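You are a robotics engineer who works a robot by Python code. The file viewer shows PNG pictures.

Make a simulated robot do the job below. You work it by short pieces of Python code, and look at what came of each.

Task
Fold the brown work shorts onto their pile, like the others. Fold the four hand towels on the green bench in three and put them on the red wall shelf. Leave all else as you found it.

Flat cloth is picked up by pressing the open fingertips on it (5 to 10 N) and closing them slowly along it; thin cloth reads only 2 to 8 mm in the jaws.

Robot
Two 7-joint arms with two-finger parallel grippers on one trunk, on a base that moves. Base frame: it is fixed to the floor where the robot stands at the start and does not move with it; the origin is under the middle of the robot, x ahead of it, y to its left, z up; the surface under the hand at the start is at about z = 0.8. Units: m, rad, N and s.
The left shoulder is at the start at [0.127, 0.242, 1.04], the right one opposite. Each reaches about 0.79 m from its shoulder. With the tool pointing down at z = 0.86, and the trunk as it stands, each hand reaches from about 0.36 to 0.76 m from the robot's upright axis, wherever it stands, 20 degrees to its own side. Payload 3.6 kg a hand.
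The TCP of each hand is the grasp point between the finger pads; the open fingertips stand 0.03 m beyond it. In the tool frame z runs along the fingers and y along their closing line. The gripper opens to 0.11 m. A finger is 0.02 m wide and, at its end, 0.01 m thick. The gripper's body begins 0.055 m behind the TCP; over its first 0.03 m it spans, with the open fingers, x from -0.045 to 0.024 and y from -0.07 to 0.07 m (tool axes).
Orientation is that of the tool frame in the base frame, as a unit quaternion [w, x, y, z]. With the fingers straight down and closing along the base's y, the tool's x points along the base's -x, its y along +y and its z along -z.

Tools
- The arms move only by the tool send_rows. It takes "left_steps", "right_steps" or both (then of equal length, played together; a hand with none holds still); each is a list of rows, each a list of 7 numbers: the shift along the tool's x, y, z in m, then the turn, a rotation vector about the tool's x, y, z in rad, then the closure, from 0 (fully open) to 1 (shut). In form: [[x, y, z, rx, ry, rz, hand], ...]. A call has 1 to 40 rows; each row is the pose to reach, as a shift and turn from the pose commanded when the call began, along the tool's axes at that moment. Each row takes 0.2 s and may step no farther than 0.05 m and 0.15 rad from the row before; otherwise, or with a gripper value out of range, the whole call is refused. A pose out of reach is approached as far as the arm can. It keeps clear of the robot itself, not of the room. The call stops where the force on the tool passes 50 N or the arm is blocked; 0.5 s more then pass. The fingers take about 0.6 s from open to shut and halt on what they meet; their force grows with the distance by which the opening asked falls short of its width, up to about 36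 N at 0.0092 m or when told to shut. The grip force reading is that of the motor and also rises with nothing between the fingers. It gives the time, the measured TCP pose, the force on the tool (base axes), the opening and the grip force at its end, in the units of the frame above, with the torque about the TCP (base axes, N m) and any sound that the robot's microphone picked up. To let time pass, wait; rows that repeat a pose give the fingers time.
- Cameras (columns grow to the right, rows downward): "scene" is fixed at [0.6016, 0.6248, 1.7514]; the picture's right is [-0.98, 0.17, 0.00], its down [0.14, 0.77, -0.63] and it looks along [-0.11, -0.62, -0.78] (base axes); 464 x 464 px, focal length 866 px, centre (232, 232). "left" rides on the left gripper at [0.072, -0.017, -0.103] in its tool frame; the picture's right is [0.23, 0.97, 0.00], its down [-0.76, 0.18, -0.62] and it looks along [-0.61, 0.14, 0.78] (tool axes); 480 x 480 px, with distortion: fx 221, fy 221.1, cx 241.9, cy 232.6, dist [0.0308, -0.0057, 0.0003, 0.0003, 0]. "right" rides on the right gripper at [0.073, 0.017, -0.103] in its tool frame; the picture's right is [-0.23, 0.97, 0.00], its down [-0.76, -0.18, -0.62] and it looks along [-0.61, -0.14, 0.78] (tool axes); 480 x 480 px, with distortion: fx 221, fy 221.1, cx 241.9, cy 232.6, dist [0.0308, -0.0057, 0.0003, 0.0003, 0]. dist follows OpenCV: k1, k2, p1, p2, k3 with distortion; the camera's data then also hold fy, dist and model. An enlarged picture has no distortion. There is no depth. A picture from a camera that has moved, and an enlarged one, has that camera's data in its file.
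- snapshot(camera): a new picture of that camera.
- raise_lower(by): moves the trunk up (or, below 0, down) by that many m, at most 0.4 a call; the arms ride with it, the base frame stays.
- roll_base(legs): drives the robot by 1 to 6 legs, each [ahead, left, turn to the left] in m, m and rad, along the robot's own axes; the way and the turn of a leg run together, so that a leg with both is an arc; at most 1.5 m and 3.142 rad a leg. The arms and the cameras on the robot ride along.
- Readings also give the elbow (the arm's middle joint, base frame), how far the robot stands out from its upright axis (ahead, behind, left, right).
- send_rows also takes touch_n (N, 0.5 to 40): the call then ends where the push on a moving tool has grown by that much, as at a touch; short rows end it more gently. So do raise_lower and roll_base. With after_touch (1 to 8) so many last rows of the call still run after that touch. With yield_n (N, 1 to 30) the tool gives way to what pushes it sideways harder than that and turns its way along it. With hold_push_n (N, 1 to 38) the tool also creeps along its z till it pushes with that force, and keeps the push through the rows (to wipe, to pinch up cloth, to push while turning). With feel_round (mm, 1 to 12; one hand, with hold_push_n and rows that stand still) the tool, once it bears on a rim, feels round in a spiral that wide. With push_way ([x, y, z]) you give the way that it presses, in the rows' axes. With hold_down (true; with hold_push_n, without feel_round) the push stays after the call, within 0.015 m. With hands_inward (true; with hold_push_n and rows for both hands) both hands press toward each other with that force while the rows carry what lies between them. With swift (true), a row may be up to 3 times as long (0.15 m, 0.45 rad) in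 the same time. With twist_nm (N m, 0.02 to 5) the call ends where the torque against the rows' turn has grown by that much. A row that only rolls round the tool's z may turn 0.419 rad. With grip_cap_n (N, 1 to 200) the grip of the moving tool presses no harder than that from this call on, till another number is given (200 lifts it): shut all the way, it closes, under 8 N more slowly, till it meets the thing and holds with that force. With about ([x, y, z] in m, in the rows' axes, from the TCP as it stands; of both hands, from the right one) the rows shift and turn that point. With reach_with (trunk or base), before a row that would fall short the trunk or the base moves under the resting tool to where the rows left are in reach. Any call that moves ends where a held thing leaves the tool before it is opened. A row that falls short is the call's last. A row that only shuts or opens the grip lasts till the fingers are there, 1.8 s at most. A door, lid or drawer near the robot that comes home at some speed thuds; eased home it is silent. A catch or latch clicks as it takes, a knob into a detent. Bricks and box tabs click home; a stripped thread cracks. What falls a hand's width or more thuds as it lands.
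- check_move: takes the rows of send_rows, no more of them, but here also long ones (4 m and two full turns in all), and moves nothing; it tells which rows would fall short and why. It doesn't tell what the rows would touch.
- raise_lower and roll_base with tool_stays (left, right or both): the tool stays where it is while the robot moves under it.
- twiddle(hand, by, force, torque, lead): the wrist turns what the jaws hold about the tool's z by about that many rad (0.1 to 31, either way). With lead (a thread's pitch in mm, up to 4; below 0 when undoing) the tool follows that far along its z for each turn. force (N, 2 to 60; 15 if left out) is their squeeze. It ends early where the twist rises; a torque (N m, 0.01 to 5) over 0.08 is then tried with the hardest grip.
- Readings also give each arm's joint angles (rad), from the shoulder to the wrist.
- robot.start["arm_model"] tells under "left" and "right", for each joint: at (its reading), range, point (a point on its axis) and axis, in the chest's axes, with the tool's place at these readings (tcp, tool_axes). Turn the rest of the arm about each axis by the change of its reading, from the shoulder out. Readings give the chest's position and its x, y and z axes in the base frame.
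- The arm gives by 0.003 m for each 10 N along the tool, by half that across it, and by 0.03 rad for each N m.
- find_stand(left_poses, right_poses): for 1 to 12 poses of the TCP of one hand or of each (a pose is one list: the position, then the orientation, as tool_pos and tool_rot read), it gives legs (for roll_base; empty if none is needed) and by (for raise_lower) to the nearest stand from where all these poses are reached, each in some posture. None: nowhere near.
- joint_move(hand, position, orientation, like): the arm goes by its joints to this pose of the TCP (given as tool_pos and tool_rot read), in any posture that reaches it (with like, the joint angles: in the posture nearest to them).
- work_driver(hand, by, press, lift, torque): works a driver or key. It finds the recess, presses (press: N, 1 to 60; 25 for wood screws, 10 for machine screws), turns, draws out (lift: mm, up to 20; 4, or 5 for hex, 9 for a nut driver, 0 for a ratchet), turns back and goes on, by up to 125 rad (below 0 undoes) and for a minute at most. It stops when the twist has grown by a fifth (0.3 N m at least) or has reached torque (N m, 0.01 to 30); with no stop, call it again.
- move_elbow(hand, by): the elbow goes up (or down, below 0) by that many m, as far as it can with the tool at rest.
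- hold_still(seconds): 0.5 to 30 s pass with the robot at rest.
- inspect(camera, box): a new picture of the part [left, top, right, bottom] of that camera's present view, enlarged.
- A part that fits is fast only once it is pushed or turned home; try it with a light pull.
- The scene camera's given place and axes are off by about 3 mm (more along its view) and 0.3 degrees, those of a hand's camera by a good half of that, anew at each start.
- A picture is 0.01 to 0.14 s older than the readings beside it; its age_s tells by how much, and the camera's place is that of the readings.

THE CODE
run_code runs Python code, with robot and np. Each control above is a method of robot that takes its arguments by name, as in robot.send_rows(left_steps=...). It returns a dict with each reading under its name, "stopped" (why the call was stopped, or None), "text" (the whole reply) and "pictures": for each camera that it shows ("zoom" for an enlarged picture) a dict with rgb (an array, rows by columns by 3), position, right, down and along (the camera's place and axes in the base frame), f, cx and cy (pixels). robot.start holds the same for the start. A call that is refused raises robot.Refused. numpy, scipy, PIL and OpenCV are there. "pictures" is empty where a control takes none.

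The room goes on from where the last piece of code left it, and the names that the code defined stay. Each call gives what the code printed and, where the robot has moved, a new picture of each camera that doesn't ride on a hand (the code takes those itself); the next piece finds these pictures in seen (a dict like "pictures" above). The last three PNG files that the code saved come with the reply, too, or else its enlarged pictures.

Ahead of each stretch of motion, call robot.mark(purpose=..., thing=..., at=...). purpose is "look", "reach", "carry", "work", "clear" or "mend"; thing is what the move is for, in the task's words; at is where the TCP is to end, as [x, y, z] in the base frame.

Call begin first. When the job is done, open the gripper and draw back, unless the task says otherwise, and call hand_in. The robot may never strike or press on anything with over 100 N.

Request:
begin()

```text
The code runs in /workdir/runs/start0.
t: 0.0
left_tool_pos: [0.5001, 0.2314, 1.0151]
left_tool_rot: [-0.002, -0.003, 1.0, 0.001]
left_force: [0.0, 0.0, 0.0]
left_ft_torque: [0.0, 0.0, 0.0]
left_finger_gap: 0.1102
left_grasp_force: 0.1
left_joint angles: [2.321, 0.852, -1.607, 1.852, 2.731, -2.222, 1.829]
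left_elbow: [0.3332, 0.457, 1.1369]
right_tool_pos: [0.4556, -0.1203, 1.0314]
right_tool_rot: [0.0, -0.002, 1.0, -0.004]
right_force: [0.0, 0.0, 0.0]
right_ft_torque: [0.0, 0.0, 0.0]
right_finger_gap: 0.1102
right_grasp_force: 0.2
right_joint angles: [2.482, 0.585, -1.691, 1.913, -1.679, 1.981, -2.489]
right_elbow: [0.3562, -0.3901, 1.1941]
trunk travel left (down, up): [-0.159, 0.604]
robot x, y, heading: [-0.0065, 0.0012, 0.002]
stands out: [0.55, 0.27, 0.52, 0.45]
chest position: [0.1089, 0.0002, 1.0459]
chest axes: [[0.9535, 0.0, -0.3015], [0.0, 1.0, -0.0001], [0.3015, 0.0, 0.9535]]
at 0 s; pictures: scene
```

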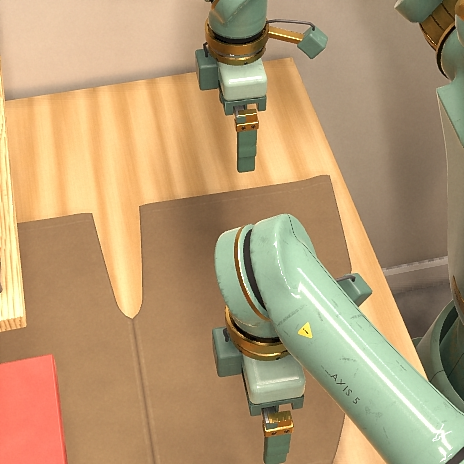

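```python
import json
from PIL import Image
print(robot.start.keys())
print(robot.start['text'] if 'text' in robot.start else '')
print(robot.start['arm_model'])
def save(p,name,scale=1):
    im=Image.fromarray(np.asarray(p['rgb']).astype('uint8'))
    if scale!=1: im=im.resize((int(im.width*scale),int(im.height*scale)),Image.LANCZOS)
    im.save(name)
L=robot.snapshot(camera='left'); R=robot.snapshot(camera='right'); S=robot.snapshot(camera='scene')
print(L['text'])
for n,r in (('left',L),('right',R),('scene',S)):
    p=r['pictures'][n]; print({k:v for k,v in p.items() if k!='rgb'}); save(p,n+'.png',2)
```

```text
dict_keys(['stopped', 'text', 't', 'left_tool_pos', 'left_tool_rot', 'left_force', 'left_ft_torque', 'left_finger_gap', 'left_grasp_force', 'left_joint angles', 'left_elbow', 'right_tool_pos', 'right_tool_rot', 'right_force', 'right_ft_torque', 'right_finger_gap', 'right_grasp_force', 'right_joint angles', 'right_elbow', 'trunk travel left (down, up)', 'robot x, y, heading', 'stands out', 'chest position', 'chest axes', 'pictures', 'arm_model'])
t: 0.0
left_tool_pos: [0.5001, 0.2314, 1.0151]
left_tool_rot: [-0.002, -0.003, 1.0, 0.001]
left_force: [0.0, 0.0, 0.0]
left_ft_torque: [0.0, 0.0, 0.0]
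left_finger_gap: 0.1102
left_grasp_force: 0.1
left_joint angles: [2.321, 0.852, -1.607, 1.852, 2.731, -2.222, 1.829]
left_elbow: [0.3332, 0.457, 1.1369]
right_tool_pos: [0.4556, -0.1203, 1.0314]
right_tool_rot: [0.0, -0.002, 1.0, -0.004]
right_force: [0.0, 0.0, 0.0]
right_ft_torque: [0.0, 0.0, 0.0]
right_finger_gap: 0.1102
right_grasp_force: 0.2
right_joint angles: [2.482, 0.585, -1.691, 1.913, -1.679, 1.981, -2.489]
right_elbow: [0.3562, -0.3901, 1.1941]
trunk travel left (down, up): [-0.159, 0.604]
robot x, y, heading: [-0.0065, 0.0012, 0.002]
stands out: [0.55, 0.27, 0.52, 0.45]
chest position: [0.1089, 0.0002, 1.0459]
chest axes: [[0.9535, 0.0, -0.3015], [0.0, 1.0, -0.0001], [0.3015, 0.0, 0.9535]]
{'left': {'at': [2.32164, 0.85224, -1.60658, 1.8511, 2.73214, -2.22198, 1.82841], 'range': [[-1.15192, 2.96706], [-0.40143, 2.56563], [-2.56563, 2.56563], [0.03491, 2.51327], [-2.86234, 2.86234], [-2.86234, 2.86234], [-3.00197, 3.00197]], 'point': [[0.0192, 0.1736, 0.0001], [0.0192, 0.2417, 0.0001], [0.0642, 0.3121, 0.0422], [0.186, 0.4573, 0.1546], [0.2427, 0.3956, 0.2028], [0.3247, 0.231, 0.2702], [0.3411, 0.2311, 0.2177]], 'axis': [[0.0, -1.0, 0.0], [-0.6827, 0.0, 0.7307], [-0.481, -0.7527, -0.4495], [0.6626, 0.0236, -0.7486], [-0.4186, 0.8405, -0.344], [-0.9498, 0.215, 0.2272], [-0.2986, -0.0012, 0.9544]], 'slides': [False, False, False, False, False, False, False], 'tcp': [0.3814, 0.2313, 0.0888], 'tool_axes': [[-0.9544, -0.0059, -0.2986], [-0.006, 1.0, -0.0006], [0.2986, 0.0012, -0.9544]]}, 'right': {'at': [2.48186, 0.58521, -1.69053, 1.91271, -1.67953, 1.98147, -2.48849], 'range': [[-1.15192, 2.96706], [-0.40143, 2.56563], [-2.56563, 2.56563], [0.03491, 2.51327], [-2.86234, 2.86234], [-2.86234, 2.86234], [-3.00197, 3.00197]], 'point': [[0.0192, -0.1737, 0.0001], [0.0192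, -0.2418, 0.0001], [0.067, -0.2935, 0.0618], [0.191, -0.39, 0.2162], [0.2308, -0.3081, 0.2488], [0.2767, -0.1192, 0.272], [0.2933, -0.1196, 0.2196]], 'axis': [[0.0, -1.0, 0.0], [0.7906, 0.0, -0.6123], [0.5104, -0.5524, 0.659], [-0.7446, 0.0994, 0.6601], [0.2341, 0.9649, 0.1187], [-0.351, 0.6824, -0.6412], [0.3024, -0.0071, -0.9531]], 'slides': [False, False, False, False, False, False, False], 'tcp': [0.3341, -0.1205, 0.0909], 'tool_axes': [[-0.9532, -0.0033, -0.3024], [-0.001, 1.0, -0.0077], [0.3024, -0.0071, -0.9531]]}}
taken
{'position': array([0.429 , 0.2137, 1.1179]), 'right': array([-0.2337,  0.9723,  0.0028]), 'down': array([0.7622, 0.1815, 0.6213]), 'along': array([ 0.6037,  0.1473, -0.7835]), 'f': 221.0, 'cx': 241.9, 'cy': 232.6, 'fy': 221.1, 'dist': array([ 0.0308, -0.0057,  0.0003,  0.0003,  0.    ]), 'model': 'radial', 'age_s': 0.106}
{'position': array([ 0.3831, -0.1031,  1.1348]), 'right': array([ 0.2233,  0.9748, -0.0059]), 'down': array([ 0.7615, -0.1706,  0.6253]), 'along': array([ 0.6085, -0.1441, -0.7803]), 'f': 221.0, 'cx': 241.9, 'cy': 232.6, 'fy': 221.1, 'dist': array([ 0.0308, -0.0057,  0.0003,  0.0003,  0.    ]), 'model': 'radial', 'age_s': 0.089}
{'position': array([0.6016, 0.6248, 1.7514]), 'right': array([-0.9846,  0.1746,  0.    ]), 'down': array([ 0.1361,  0.7675, -0.6264]), 'along': array([-0.1093, -0.6168, -0.7795]), 'f': 865.8, 'cx': 232.0, 'cy': 232.0, 'age_s': 0.074}
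at 0 s; pictures: left.png, right.png, scene.png
```

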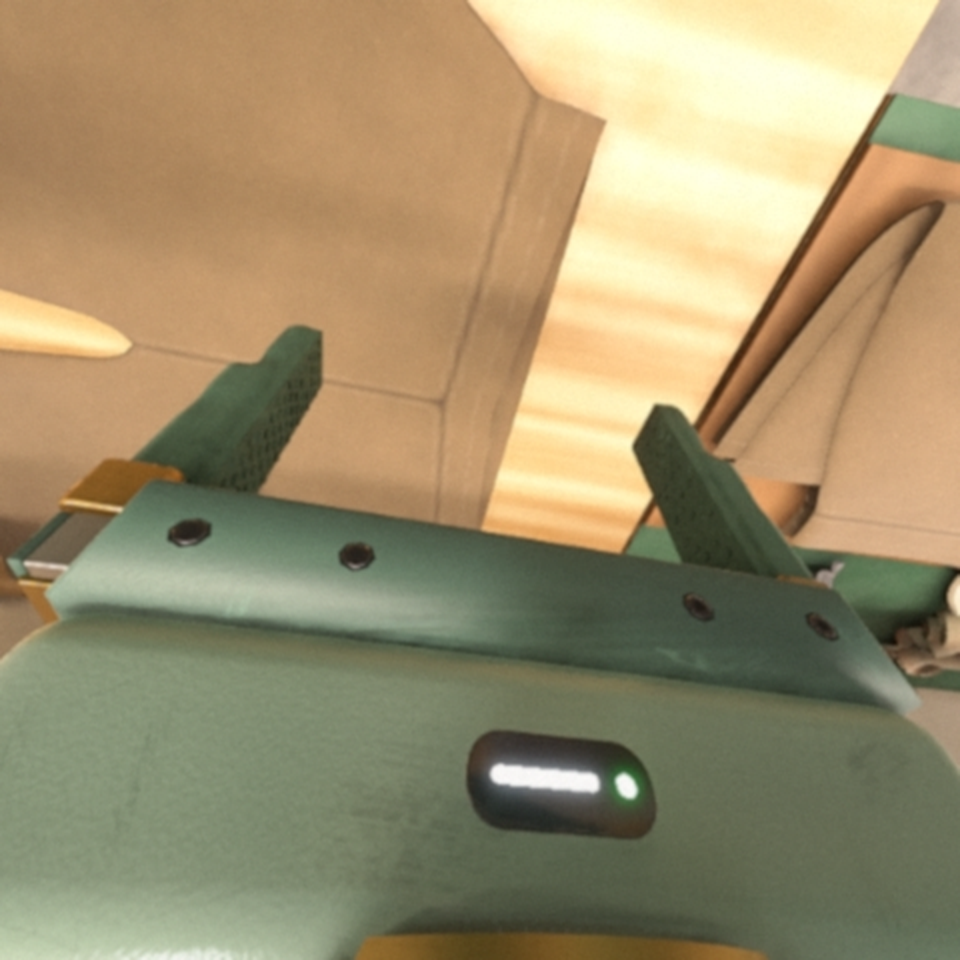

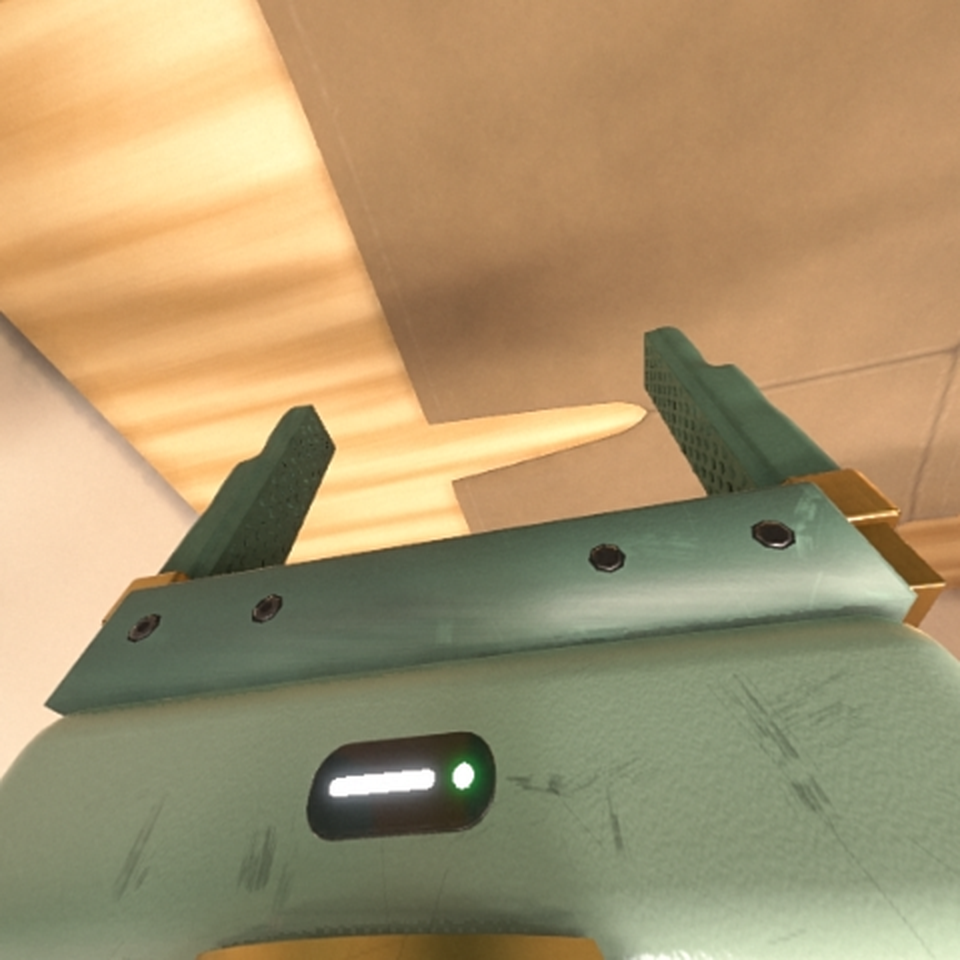

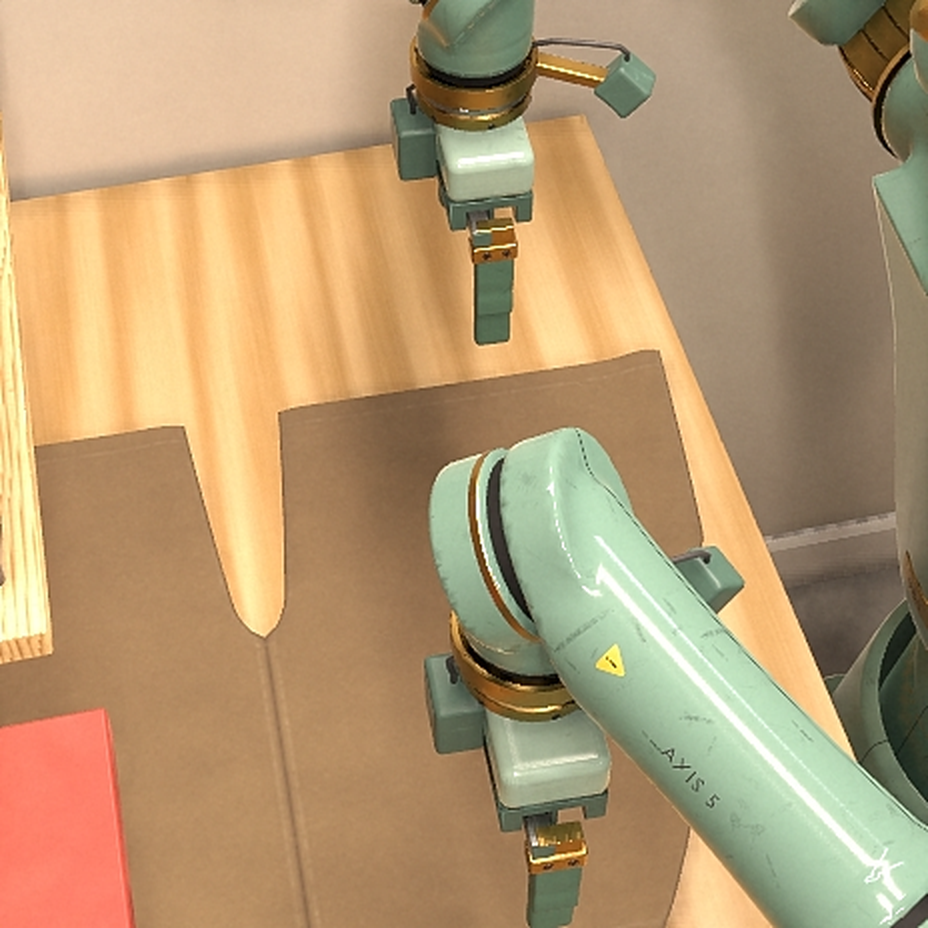

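```python
import cv2, time
from scipy.spatial.transform import Rotation as Rot
from PIL import ImageDraw
def proj(p,P):
    P=np.asarray(P,float); d=P-p['position']
    x=d@p['right']; y=d@p['down']; z=d@p['along']
    z=np.where(z<1e-3,np.nan,z)
    x=x/z;y=y/z
    if 'dist' in p and p['dist'] is not None:
        k1,k2,p1,p2,k3=p['dist']; r2=x*x+y*y
        r2=np.where(r2>3.2,np.nan,r2)
        k=1+k1*r2+k2*r2**2+k3*r2**3
        x,y=x*k+2*p1*x*y+p2*(r2+2*x*x), y*k+p1*(r2+2*y*y)+2*p2*x*y
    return np.stack([p['f']*x+p['cx'],p.get('fy',p['f'])*y+p['cy']],-1)
def ray(p,u,v):
    x=(u-p['cx'])/p['f']; y=(v-p['cy'])/p.get('fy',p['f'])
    if 'dist' in p and p['dist'] is not None:
        K=np.array([[p['f'],0,p['cx']],[0,p.get('fy',p['f']),p['cy']],[0,0,1.]])
        x,y=cv2.undistortPoints(np.array([[[u,v]]],float),K,np.asarray(p['dist'],float))[0,0]
    d=x*p['right']+y*p['down']+p['along']
    return d/np.linalg.norm(d)
def hit(p,u,v,z):
    d=ray(p,u,v); t=(z-p['position'][2])/d[2]
    return p['position']+t*d
def tri(obs):
    A=np.zeros((3,3));b=np.zeros(3)
    for p,u,v in obs:
        d=ray(p,u,v);M=np.eye(3)-np.outer(d,d);A+=M;b+=M@p['position']
    X=np.linalg.solve(A,b)
    err=[np.linalg.norm((np.eye(3)-np.outer(ray(p,u,v),ray(p,u,v)))@(X-p['position'])) for p,u,v in obs]
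    return X,np.round(err,4)
def top(p,z,xr,yr,res=0.001,name=None,grid=0.1):
    # image: up=+x, left=+y
    xs=np.arange(xr[1],xr[0],-res); ys=np.arange(yr[1],yr[0],-res)
    X,Y=np.meshgrid(xs,ys,indexing='ij')
    uv=proj(p,np.stack([X,Y,np.full_like(X,z)],-1))
    uv=np.nan_to_num(uv,nan=-100).astype('float32')
    im=cv2.remap(np.asarray(p['rgb']).astype('uint8'),uv[...,0],uv[...,1],cv2.INTER_CUBIC)
    I=Image.fromarray(im)
    if grid:
        D=ImageDraw.Draw(I,'RGBA')
        for x in np.arange(np.ceil(xr[0]/grid)*grid,xr[1],grid):
            r=(xr[1]-x)/res; D.line([(0,r),(I.width,r)],fill=(0,0,255,70)); D.text((2,r),'%.2f'%x,fill=(0,255,255,255))
        for y in np.arange(np.ceil(yr[0]/grid)*grid,yr[1],grid):
            c=(yr[1]-y)/res; D.line([(c,0),(c,I.height)],fill=(0,0,255,70)); D.text((c+2,2),'%.2f'%y,fill=(0,255,255,255))
    if name: I.save(name)
    return I
pL=L['pictures']['left'];pR=R['pictures']['right'];pS=S['pictures']['scene']
print('crotch',tri([(pL,132/2,346/2),(pR,647/2,411/2),(pS,266/2,637/2)]))
print('waist seam',tri([(pL,443/2,402/2),(pR,955/2,347/2)]))
print('hem in near',tri([(pR,429/2,424/2),(pS,280/2,411/2)]))
print('hem in far',tri([(pR,453/2,481/2),(pS,184/2,426/2)]))
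top(pL,0.8,(0.2,1.1),(-0.4,0.9),0.0013,'a.png')
top(pR,0.8,(0.2,1.1),(-0.7,0.6),0.0013,'b.png')
top(pS,0.8,(0.1,1.0),(-0.7,0.6),0.0013,'c.png')
```

```text
crotch (array([ 0.62194348, -0.00960236,  0.79678161]), array([0.004 , 0.003 , 0.0013]))
waist seam (array([0.61754192, 0.22566553, 0.79341633]), array([0.003, 0.003]))
hem in near (array([ 0.59040547, -0.20437156,  0.79436553]), array([0.0001, 0.0001]))
hem in far (array([ 0.660095  , -0.20054029,  0.79647589]), array([0., 0.]))
at 0 s; pictures: a.png, b.png, c.png
```

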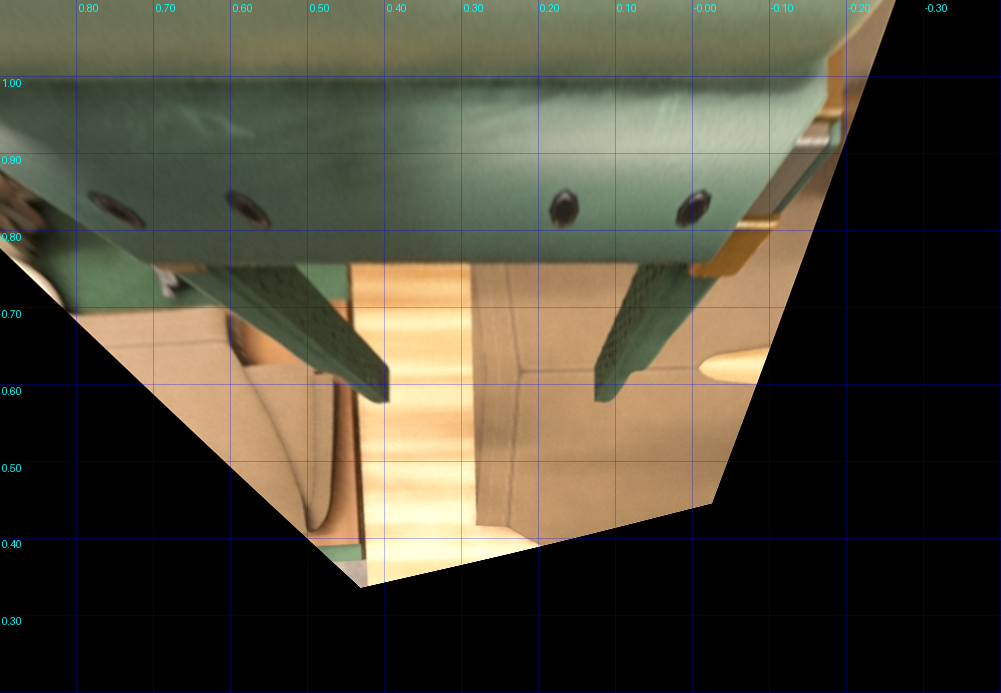

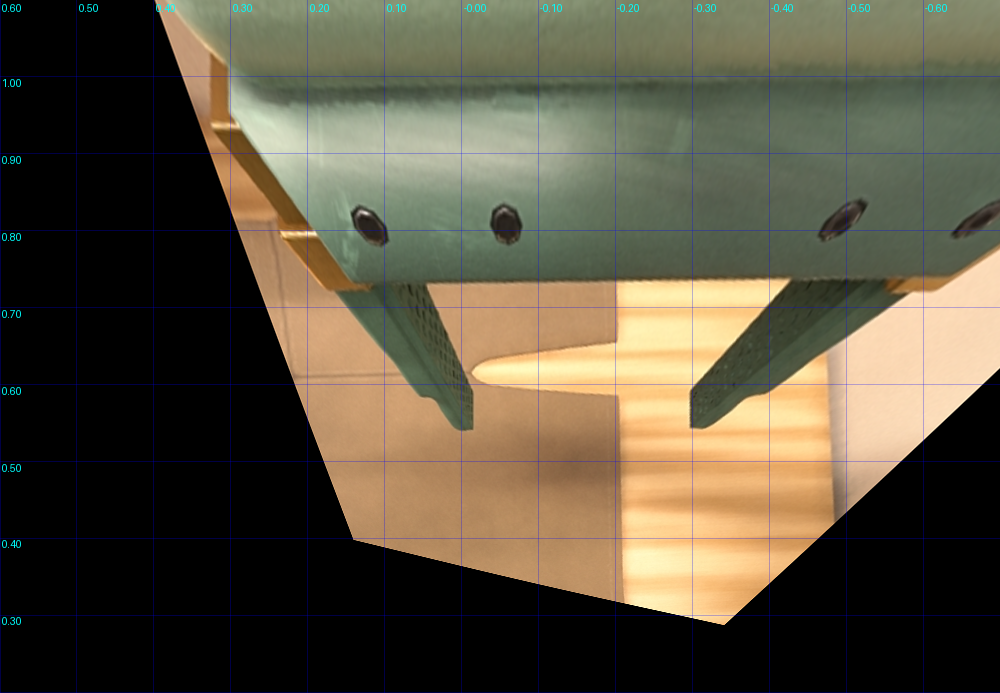

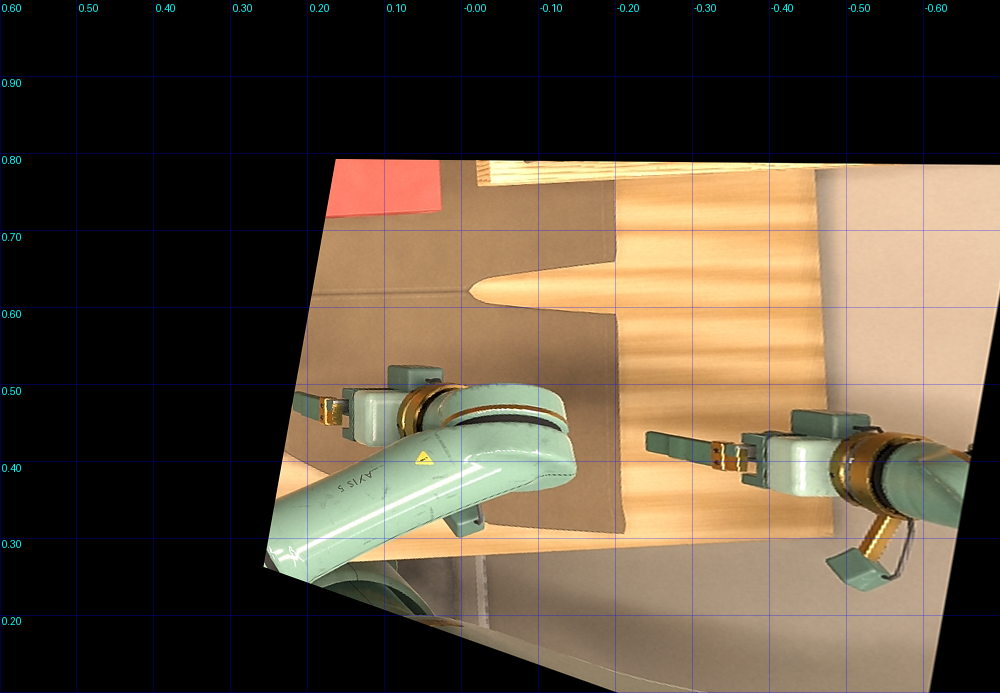

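```python
ST={'r':robot.start}
def upd(r):
    if 'left_tool_pos' in r: ST['r']=r
    return r
def pose(h):
    r=ST['r']; q=r[h+'_tool_rot']
    return np.array(r[h+'_tool_pos'],float), Rot.from_quat([q[1],q[2],q[3],q[0]])
def quat(Rm):
    q=Rm.as_quat(); return [float(q[3]),float(q[0]),float(q[1]),float(q[2])]
DOWN=Rot.from_matrix(np.array([[-1,0,0],[0,1,0],[0,0,-1.]]).T)
def ori(yaw=0,pitch=0,roll=0,spin=0):
    # degrees. pitch>0: fingers lean toward the heading (forward); yaw about world z; roll>0: fingers lean to the left; spin about tool z
    return Rot.from_euler('z',yaw,degrees=True)*Rot.from_euler('y',-pitch,degrees=True)*Rot.from_euler('x',roll,degrees=True)*DOWN*Rot.from_euler('z',spin,degrees=True)
GR={'left':0.0,'right':0.0}
def rel(h,P,Rm,g):
    p0,R0=pose(h)
    return [float(v) for v in R0.inv().apply(np.asarray(P)-p0)]+[float(v) for v in (R0.inv()*Rm).as_rotvec()]+[float(np.clip(g,0,1))]
def seg_n(a,b,step,astep):
    return max(1,int(np.ceil(max(np.linalg.norm(np.asarray(b[0])-a[0])/step,(a[1].inv()*b[1]).magnitude()/astep)-1e-6)))
def lerp(a,b,t):
    return (np.asarray(a[0])+(np.asarray(b[0])-a[0])*t, a[1]*Rot.from_rotvec((a[1].inv()*b[1]).as_rotvec()*t), a[2]+(b[2]-a[2])*t)
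def plan(W,step=0.04,astep=0.12):
    # W: dict hand -> list of waypoints (pos,Rot,grip) of equal count; returns dict hand-> list of poses
    cur={h:(*pose(h),GR[h]) for h in W}; out={h:[] for h in W}
    K=len(next(iter(W.values())))
    for k in range(K):
        tg={}
        for h in W:
            w=W[h][k]
            tg[h]=(np.asarray(w[0],float) if w[0] is not None else cur[h][0], w[1] if w[1] is not None else cur[h][1], w[2] if w[2] is not None else cur[h][2])
        n=max(seg_n(cur[h],tg[h],step,astep) for h in W)
        for h in W:
            out[h]+=[lerp(cur[h],tg[h],(i+1)/n) for i in range(n)]; cur[h]=tg[h]
    return out
def brief(r):
    s='t=%s stopped=%s'%(r.get('t'),r.get('stopped'))
    for h in ('left','right'):
        if h+'_tool_pos' in r: s+='\n %s pos %s F %s gap %s gf %s'%(h,r[h+'_tool_pos'],r.get(h+'_force'),r.get(h+'_finger_gap'),r.get(h+'_grasp_force'))
    keys=[k for k in r if k not in ('text','pictures','stopped')]
    extra=[l for l in r['text'].split('\n') if l.split(':')[0] not in robot.start]
    if extra: s+='\n '+' | '.join(extra)
    print(s)
def play(out,quiet=False,**kw):
    n=len(next(iter(out.values()))); r=None
    for i in range(0,n,40):
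        a={h+'_steps':[rel(h,*w) for w in out[h][i:i+40]] for h in out}
        r=upd(robot.send_rows(**a,**kw))
        for h in out: GR[h]=out[h][min(i+40,n)-1][2]
        if r['stopped']: break
    if not quiet: brief(r)
    return r
def go(left=None,right=None,step=0.04,astep=0.12,**kw):
    W={}
    if left is not None: W['left']=left
    if right is not None: W['right']=right
    return play(plan(W,step,astep),**kw)
def chk(left=None,right=None):
    a={}
    if left is not None: a['left_steps']=[rel('left',w[0],w[1],0) for w in left]
    if right is not None: a['right_steps']=[rel('right',w[0],w[1],0) for w in right]
    r=robot.check_move(**a); print(r['text']); return r
def snap(c):
    return robot.snapshot(camera=c)['pictures'][c]
def show(p,name,scale=2,flip=False):
    im=Image.fromarray(np.asarray(p['rgb']).astype('uint8'))
    if flip: im=im.rotate(180)
    im.resize((int(im.width*scale),int(im.height*scale)),Image.LANCZOS).save(name)
chk(left=[([0.45,0.36,1.2],ori(45,35))],right=[([0.42,-0.15,1.15],ori(15,70))])
z=robot.inspect(camera='left',box=[320,30,480,350]); print(z['pictures'].keys(), z['pictures']['zoom']['rgb'].shape)
show(z['pictures']['zoom'],'a.png',2,True)
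```

```text
left hand would fall short: row 1 (row 1: joint 1, 5 at its end (1 is at the shoulder); short by 0.027 m and 0.105 rad; another posture of the arm reaches the last pose; with reach_with the robot looks for a place from which the rows are in reach)
right hand would fall short: row 1 (row 1: joint 4 at its end (1 is at the shoulder); short by 0.019 m and 0.192 rad; the last pose is in reach with the trunk moved by -0.05 m; with reach_with the robot looks for a place from which the rows are in reach)
dict_keys(['zoom']) (480, 480, 3)
at 0 s; pictures: scene, a.png
```

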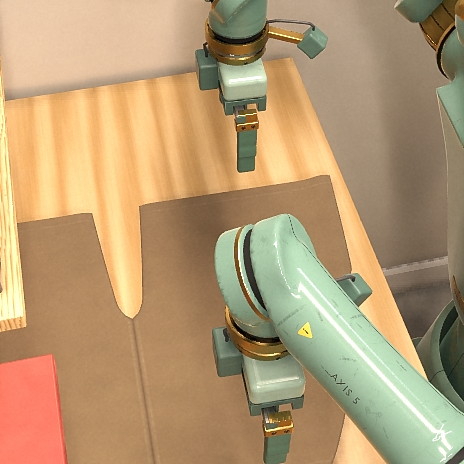

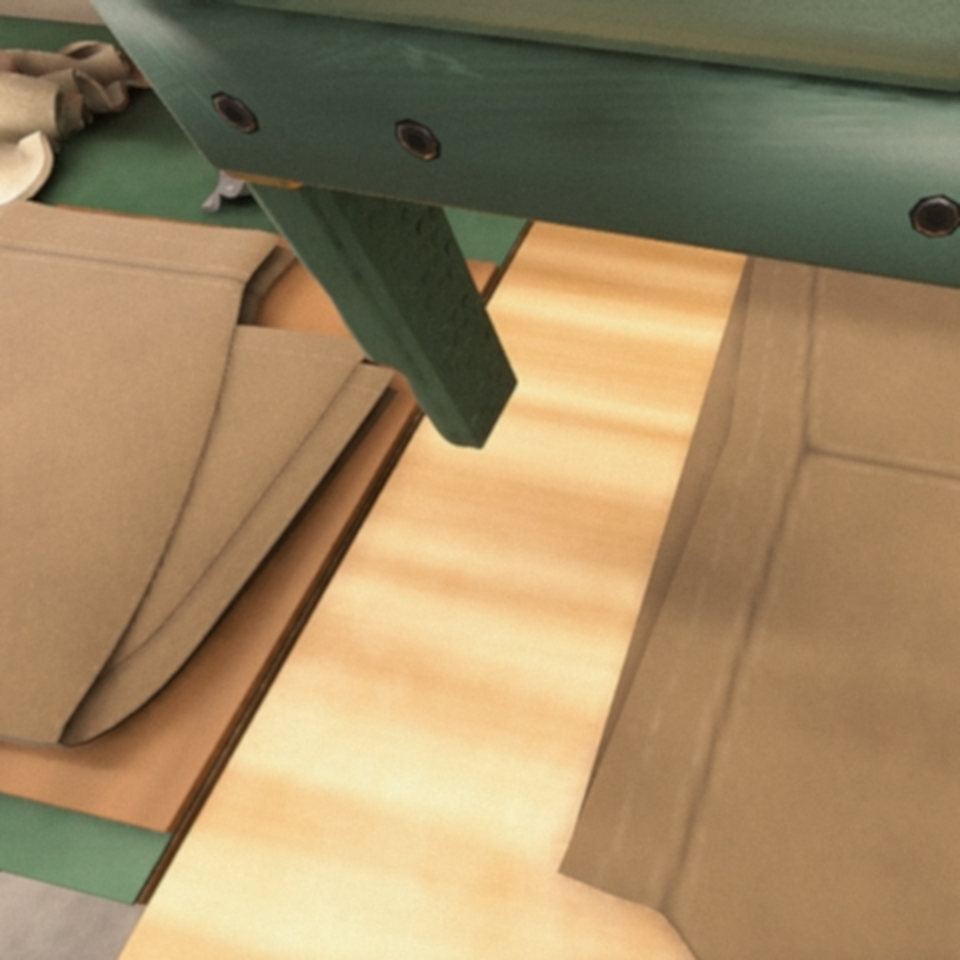

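```python
for c in [([0.48,0.38,1.12],ori(40,25)),([0.5,0.4,1.1],ori(45,30)),([0.5,0.4,1.1],ori(30,30)),([0.5,0.42,1.15],ori(50,20)),([0.5,0.42,1.1],ori(60,35))]:
    chk(left=[c])
for c in [([0.5,-0.15,1.1],ori(15,60)),([0.52,-0.15,1.1],ori(25,60)),([0.52,-0.15,1.15],ori(25,55)),([0.52,-0.2,1.1],ori(30,70))]:
    chk(right=[c])
```

```text
every row is in reach
every row is in reach
every row is in reach
every row is in reach
every row is in reach
every row is in reach
every row is in reach
every row is in reach
every row is in reach
at 0 s; pictures: scene
```

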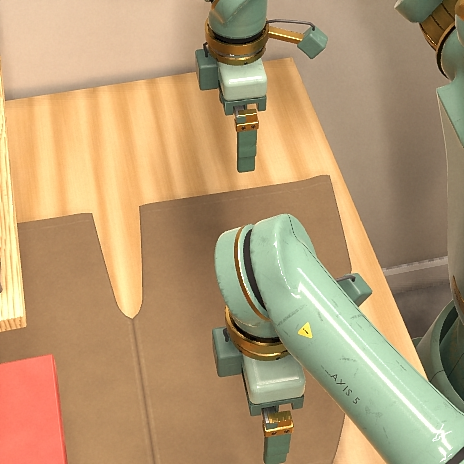

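```python
robot.mark(purpose='look',thing='pile of shorts, hand towels and red wall shelf',at=[0.48,0.42,1.13])
r=go(left=[([0.48,0.42,1.13],ori(45,30),0)],right=[([0.5,-0.17,1.1],ori(30,65),0)])
print(r['text'])
pL2=snap('left');pR2=snap('right')
show(pL2,'a.png',2,True);show(pR2,'b.png',2,True)
```

```text
t=1.6 stopped=stopped in row 6 (right hand): the arm was blocked (forearm on something outside); the commanded pose is now the measured one
 left pos [0.4932, 0.3038, 1.0585] F [-0.1, 0.1, 0.2] gap 0.1102 gf 0.1
 right pos [0.4724, -0.1382, 1.0568] F [0.2, 0.2, 0.0] gap 0.1102 gf 0.1
 left joints allow a turn about the tool's z of: [5.236, -1.222] | right joints allow a turn about the tool's z of: [6.109, -0.524] | the right forearm leant on something, up to 17 N | stops so far: 1 | stopped in row 6 (right hand): the arm was blocked (forearm on something outside); the commanded pose is now the measured one
t: 1.6
left_tool_pos: [0.4932, 0.3038, 1.0585]
left_tool_rot: [0.093, -0.147, 0.984, 0.04]
left_force: [-0.1, 0.1, 0.2]
left_ft_torque: [0.01, 0.0, -0.02]
left_finger_gap: 0.1102
left_grasp_force: 0.1
left_joint angles: [2.534, 1.012, -1.702, 1.918, 2.691, -2.314, 2.042]
left_elbow: [0.2801, 0.4911, 1.153]
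right_tool_pos: [0.4724, -0.1382, 1.0568]
right_tool_rot: [0.208, -0.087, 0.973, 0.051]
right_force: [0.2, 0.2, 0.0]
right_ft_torque: [-0.03, 0.02, -0.02]
right_finger_gap: 0.1102
right_grasp_force: 0.1
right_joint angles: [2.522, 0.78, -1.607, 2.149, -1.873, 1.749, -2.466]
right_elbow: [0.321, -0.4401, 1.1851]
left joints allow a turn about the tool's z of: [5.236, -1.222]
right joints allow a turn about the tool's z of: [6.109, -0.524]
the right forearm leant on something, up to 17 N
trunk travel left (down, up): [-0.159, 0.604]
robot x, y, heading: [-0.0065, 0.0012, 0.002]
stands out: [0.53, 0.27, 0.56, 0.5]
chest position: [0.1093, 0.0002, 1.0458]
chest axes: [[0.9533, -0.0001, -0.302], [0.0, 1.0, -0.0001], [0.302, 0.0001, 0.9533]]
stops so far: 1
stopped in row 6 (right hand): the arm was blocked (forearm on something outside); the commanded pose is now the measured one
at 2 s; pictures: scene, a.png, b.png
```

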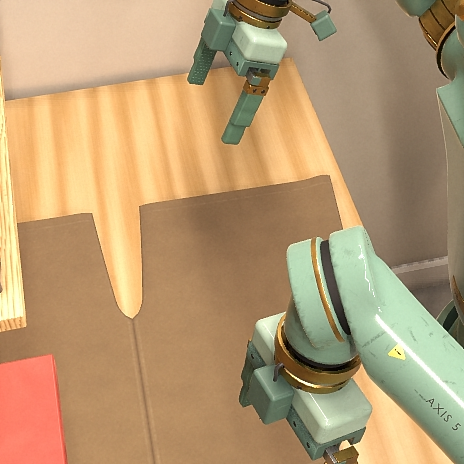

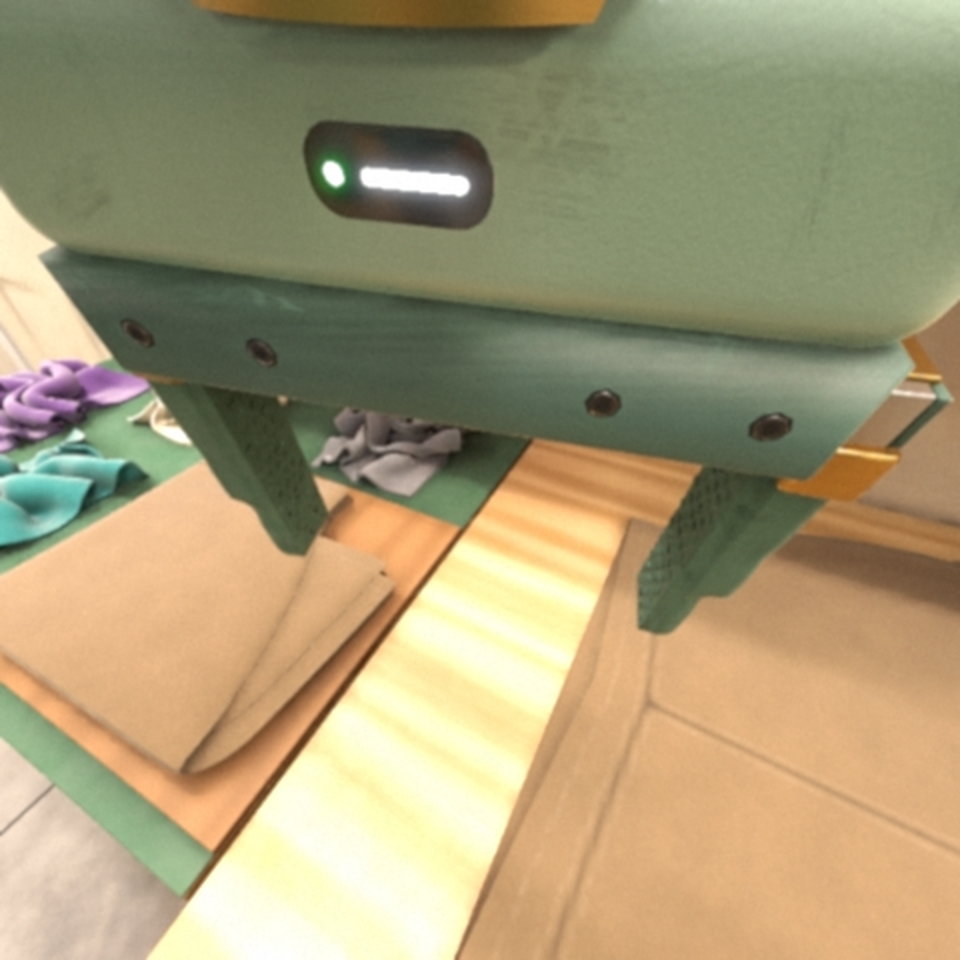

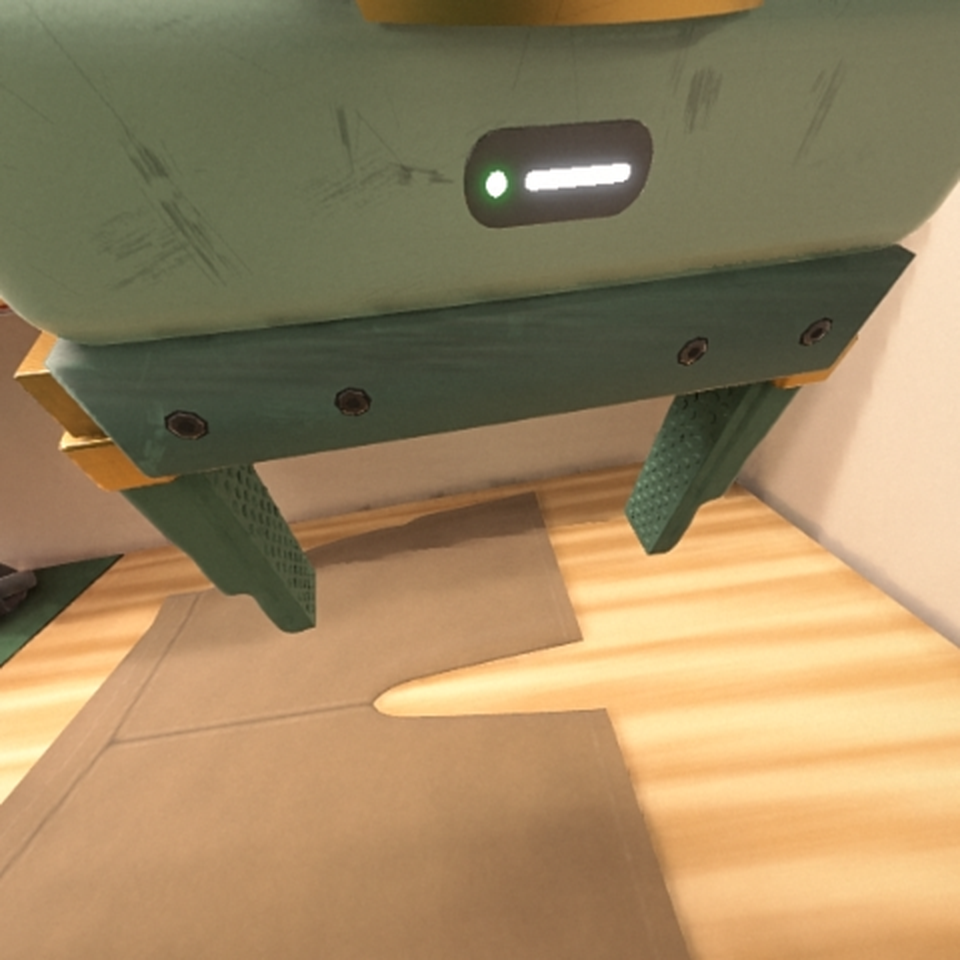

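```python
AM=robot.start['arm_model']
def fk(h,q,r=None,full=False):
    r=r or ST['r']; m=AM[h]
    T=np.eye(4); pts=[]
    for i in range(7):
        p=np.array(m['point'][i]); a=np.array(m['axis'][i]); a=a/np.linalg.norm(a)
        pts.append(T[:3,:3]@p+T[:3,3])
        Rm=Rot.from_rotvec(a*(q[i]-m['at'][i])).as_matrix()
        E=np.eye(4);E[:3,:3]=Rm;E[:3,3]=p-Rm@p
        T=T@E
    C=np.array(r['chest axes']).T; c=np.array(r['chest position'])
    tcp=c+C@(T[:3,:3]@np.array(m['tcp'])+T[:3,3])
    Rt=C@T[:3,:3]@np.array(m['tool_axes']).T
    if full: return tcp,Rot.from_matrix(Rt),np.array([c+C@p for p in pts])
    return tcp,Rot.from_matrix(Rt)
for h in ('left','right'):
    t,Rt,pts=fk(h,ST['r'][h+'_joint angles'],full=True); print(h,t,np.round(quat(Rt),3),np.round(pts,3))
chk(left=[([0.48,0.42,1.13],ori(45,30))],right=[([0.50,-0.04,1.07],ori(10,30)),([0.54,0.0,1.1],ori(5,65))])
```

```text
left [0.49256514 0.30392055 1.05914867] [ 0.093 -0.147  0.984  0.04 ] [[0.128 0.174 1.04 ]
 [0.128 0.242 1.04 ]
 [0.167 0.321 1.07 ]
 [0.28  0.491 1.153]
 [0.351 0.437 1.191]
 [0.46  0.284 1.245]
 [0.469 0.29  1.191]]
right [ 0.4715621  -0.13810104  1.05682981] [ 0.208 -0.088  0.973  0.051] [[ 0.128 -0.174  1.04 ]
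 [ 0.128 -0.242  1.04 ]
 [ 0.181 -0.307  1.08 ]
 [ 0.322 -0.44   1.185]
 [ 0.361 -0.356  1.211]
 [ 0.396 -0.164  1.229]
 [ 0.418 -0.157  1.179]]
Traceback (most recent call last):
  File "code6", line 19, in <module>
    chk(left=[([0.48,0.42,1.13],ori(45,30))],right=[([0.50,-0.04,1.07],ori(10,30)),([0.54,0.0,1.1],ori(5,65))])
    ~~~^^^^^^^^^^^^^^^^^^^^^^^^^^^^^^^^^^^^^^^^^^^^^^^^^^^^^^^^^^^^^^^^^^^^^^^^^^^^^^^^^^^^^^^^^^^^^^^^^^^^^^^^
  File "code3", line 64, in chk
    r=robot.check_move(**a); print(r['text']); return r
Refused: give rows for one hand, or as many for the one as for the other
at 2 s; pictures: none, as the robot has not moved
```

```python
Lw=[([0.49,0.35,1.09],ori(30,20),0),([0.48,0.42,1.13],ori(45,30),0)]
Rw=[([0.50,-0.05,1.07],ori(8,30),0),([0.54,0.02,1.1],ori(5,65),0)]
c=chk(left=Lw,right=Rw)
if 'every row' in c['text']:
    robot.mark(purpose='look',thing='pile of shorts, hand towels and red wall shelf',at=[0.48,0.42,1.13])
    r=go(left=Lw,right=Rw)
    print(r['right_elbow'],r['left_elbow'],r['stands out'])
    pL3=snap('left');pR3=snap('right')
    show(pL3,'a.png',2,True);show(pR3,'b.png',2,True)
```

```text
every row is in reach
t=4.7 stopped=None
 left pos [0.4786, 0.42, 1.1306] F [0.3, -0.4, 0.2] gap 0.1102 gf 0.2
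 right pos [0.5394, 0.0186, 1.1011] F [0.3, -0.2, -0.1] gap 0.1102 gf 0.0
 left joints allow a turn about the tool's z of: [5.585, -0.698] | right joints allow a turn about the tool's z of: [5.061, -1.396] | stops so far: 1
[0.3579, -0.279, 1.2489] [0.2171, 0.518, 1.1581] [0.58, 0.27, 0.59, 0.34]
at 5 s; pictures: scene, a.png, b.png
```

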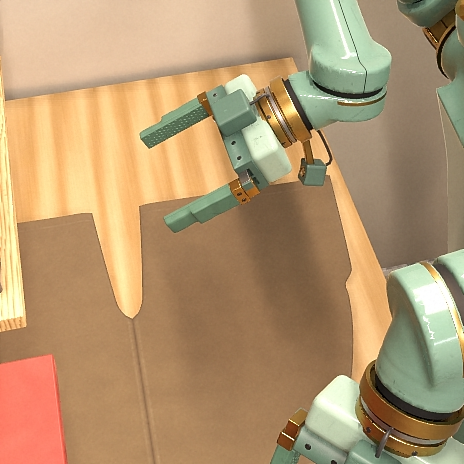

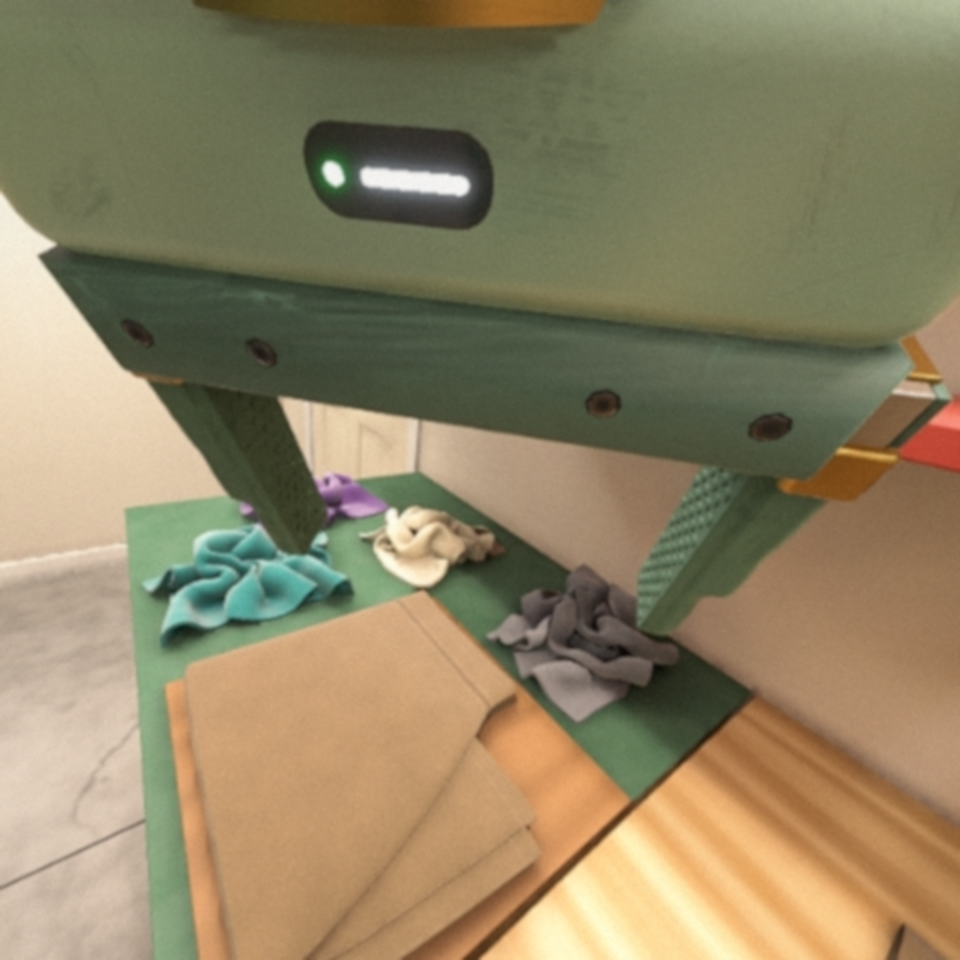

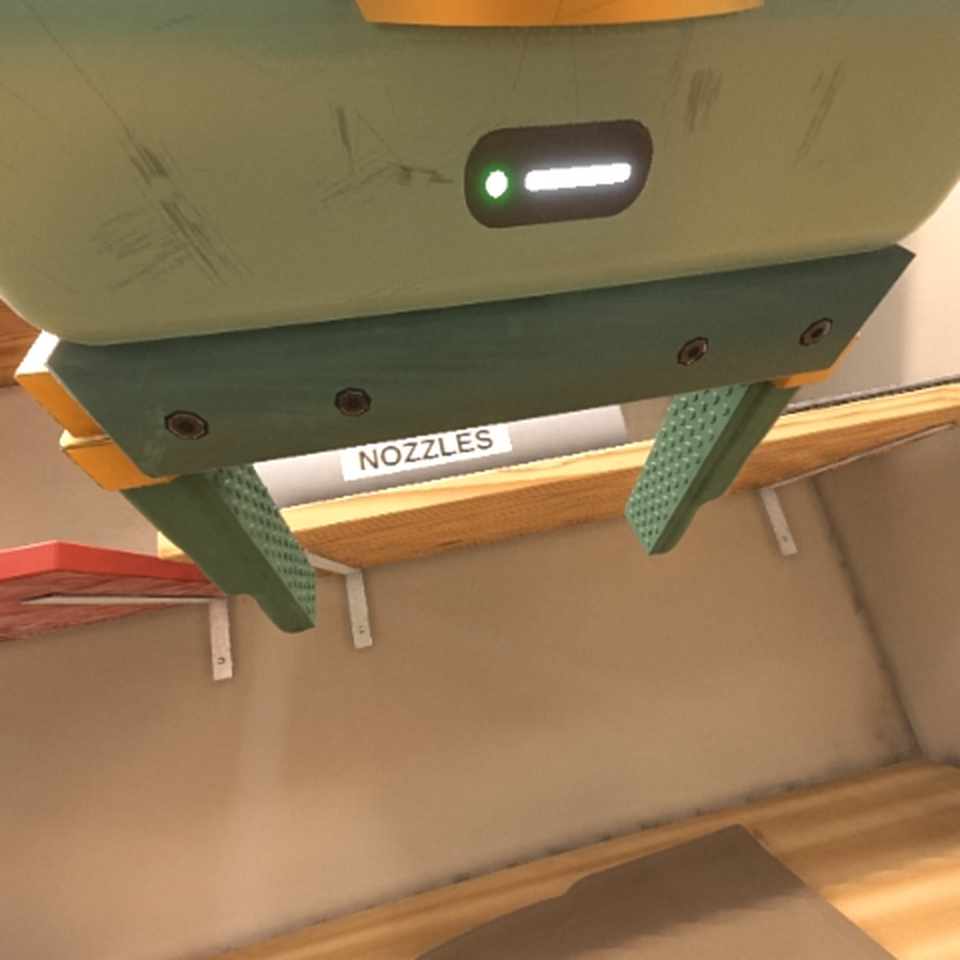

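```python
def F(p,U,V,s=2): return (p,(480*s-U)/s-0.5,(480*s-V)/s-0.5)
def N(p,U,V,s=2): return (p,U/s-0.5,V/s-0.5)
print('red FR top',tri([F(pR3,57,541),N(pS,107,709)]))
print('wood FL top',tri([F(pR3,158,535),N(pS,47,633)]))
print('wood FL bot',tri([F(pR3,160,558),N(pS,51,654)]))
print('table back right',hit(*F(pR3,921,757),0.795), hit(*F(pR3,210,958),0.795))
print('shorts far hem',tri([F(pR3,740,825),F(pR2,535,492)]))
print('table back left',tri([F(pL3,752,692),F(pR2,124,555)]))
print('board far right',tri([F(pL3,634,800),F(pL2,461,528)]))
print('pile waist corner',tri([F(pL3,514,697),F(pL2,349,492)]))
print('pile hem corner',tri([F(pL3,539,861),F(pL2,396,588)]))
print('grey corner',tri([F(pL3,580,721),F(pL2,409,496)]))
print('teal corner',tri([F(pL3,352,594),F(pL2,148,479)]))
print('pile fold corner',tri([N(pL,942,204),F(pL2,182,769)]))
print('board near right',tri([N(pL,870,143),F(pL2,213,850)]))
top(pL3,0.795,(0.2,1.1),(0.2,1.6),0.0014,'a.png')
top(pR2,0.795,(0.2,1.1),(-0.6,0.6),0.0012,'b.png')
top(pL2,0.795,(0.2,1.1),(0.0,1.2),0.0012,'c.png')
```

```text
red FR top (array([0.67853662, 0.25522615, 1.16255722]), array([0.0001, 0.0001]))
wood FL top (array([0.70112815, 0.21387919, 1.16052728]), array([0.0001, 0.0001]))
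wood FL bot (array([0.70230315, 0.21416736, 1.14565083]), array([0., 0.]))
table back right [ 1.00503228 -0.45530313  0.795     ] [0.96293467 0.35177815 0.795     ]
shorts far hem (array([ 0.93624883, -0.1949991 ,  0.80615219]), array([0.0001, 0.0001]))
table back left (array([0.96039208, 0.46314184, 0.79113137]), array([0.0024, 0.0024]))
board far right (array([0.70341695, 0.44402174, 0.8092943 ]), array([0.0013, 0.0013]))
pile waist corner (array([0.65635803, 0.55620984, 0.84406031]), array([0.0022, 0.0022]))
pile hem corner (array([0.59326809, 0.44508356, 0.82544357]), array([0.0002, 0.0002]))
grey corner (array([0.71376255, 0.52043453, 0.81572975]), array([0.002, 0.002]))
teal corner (array([0.58984199, 0.83635835, 0.79971463]), array([0.0001, 0.0001]))
pile fold corner (array([0.41194614, 0.46954751, 0.83194352]), array([0.0003, 0.0003]))
board near right (array([0.39420978, 0.43346905, 0.79890097]), array([0.0007, 0.0007]))
at 5 s; pictures: a.png, b.png, c.png
```

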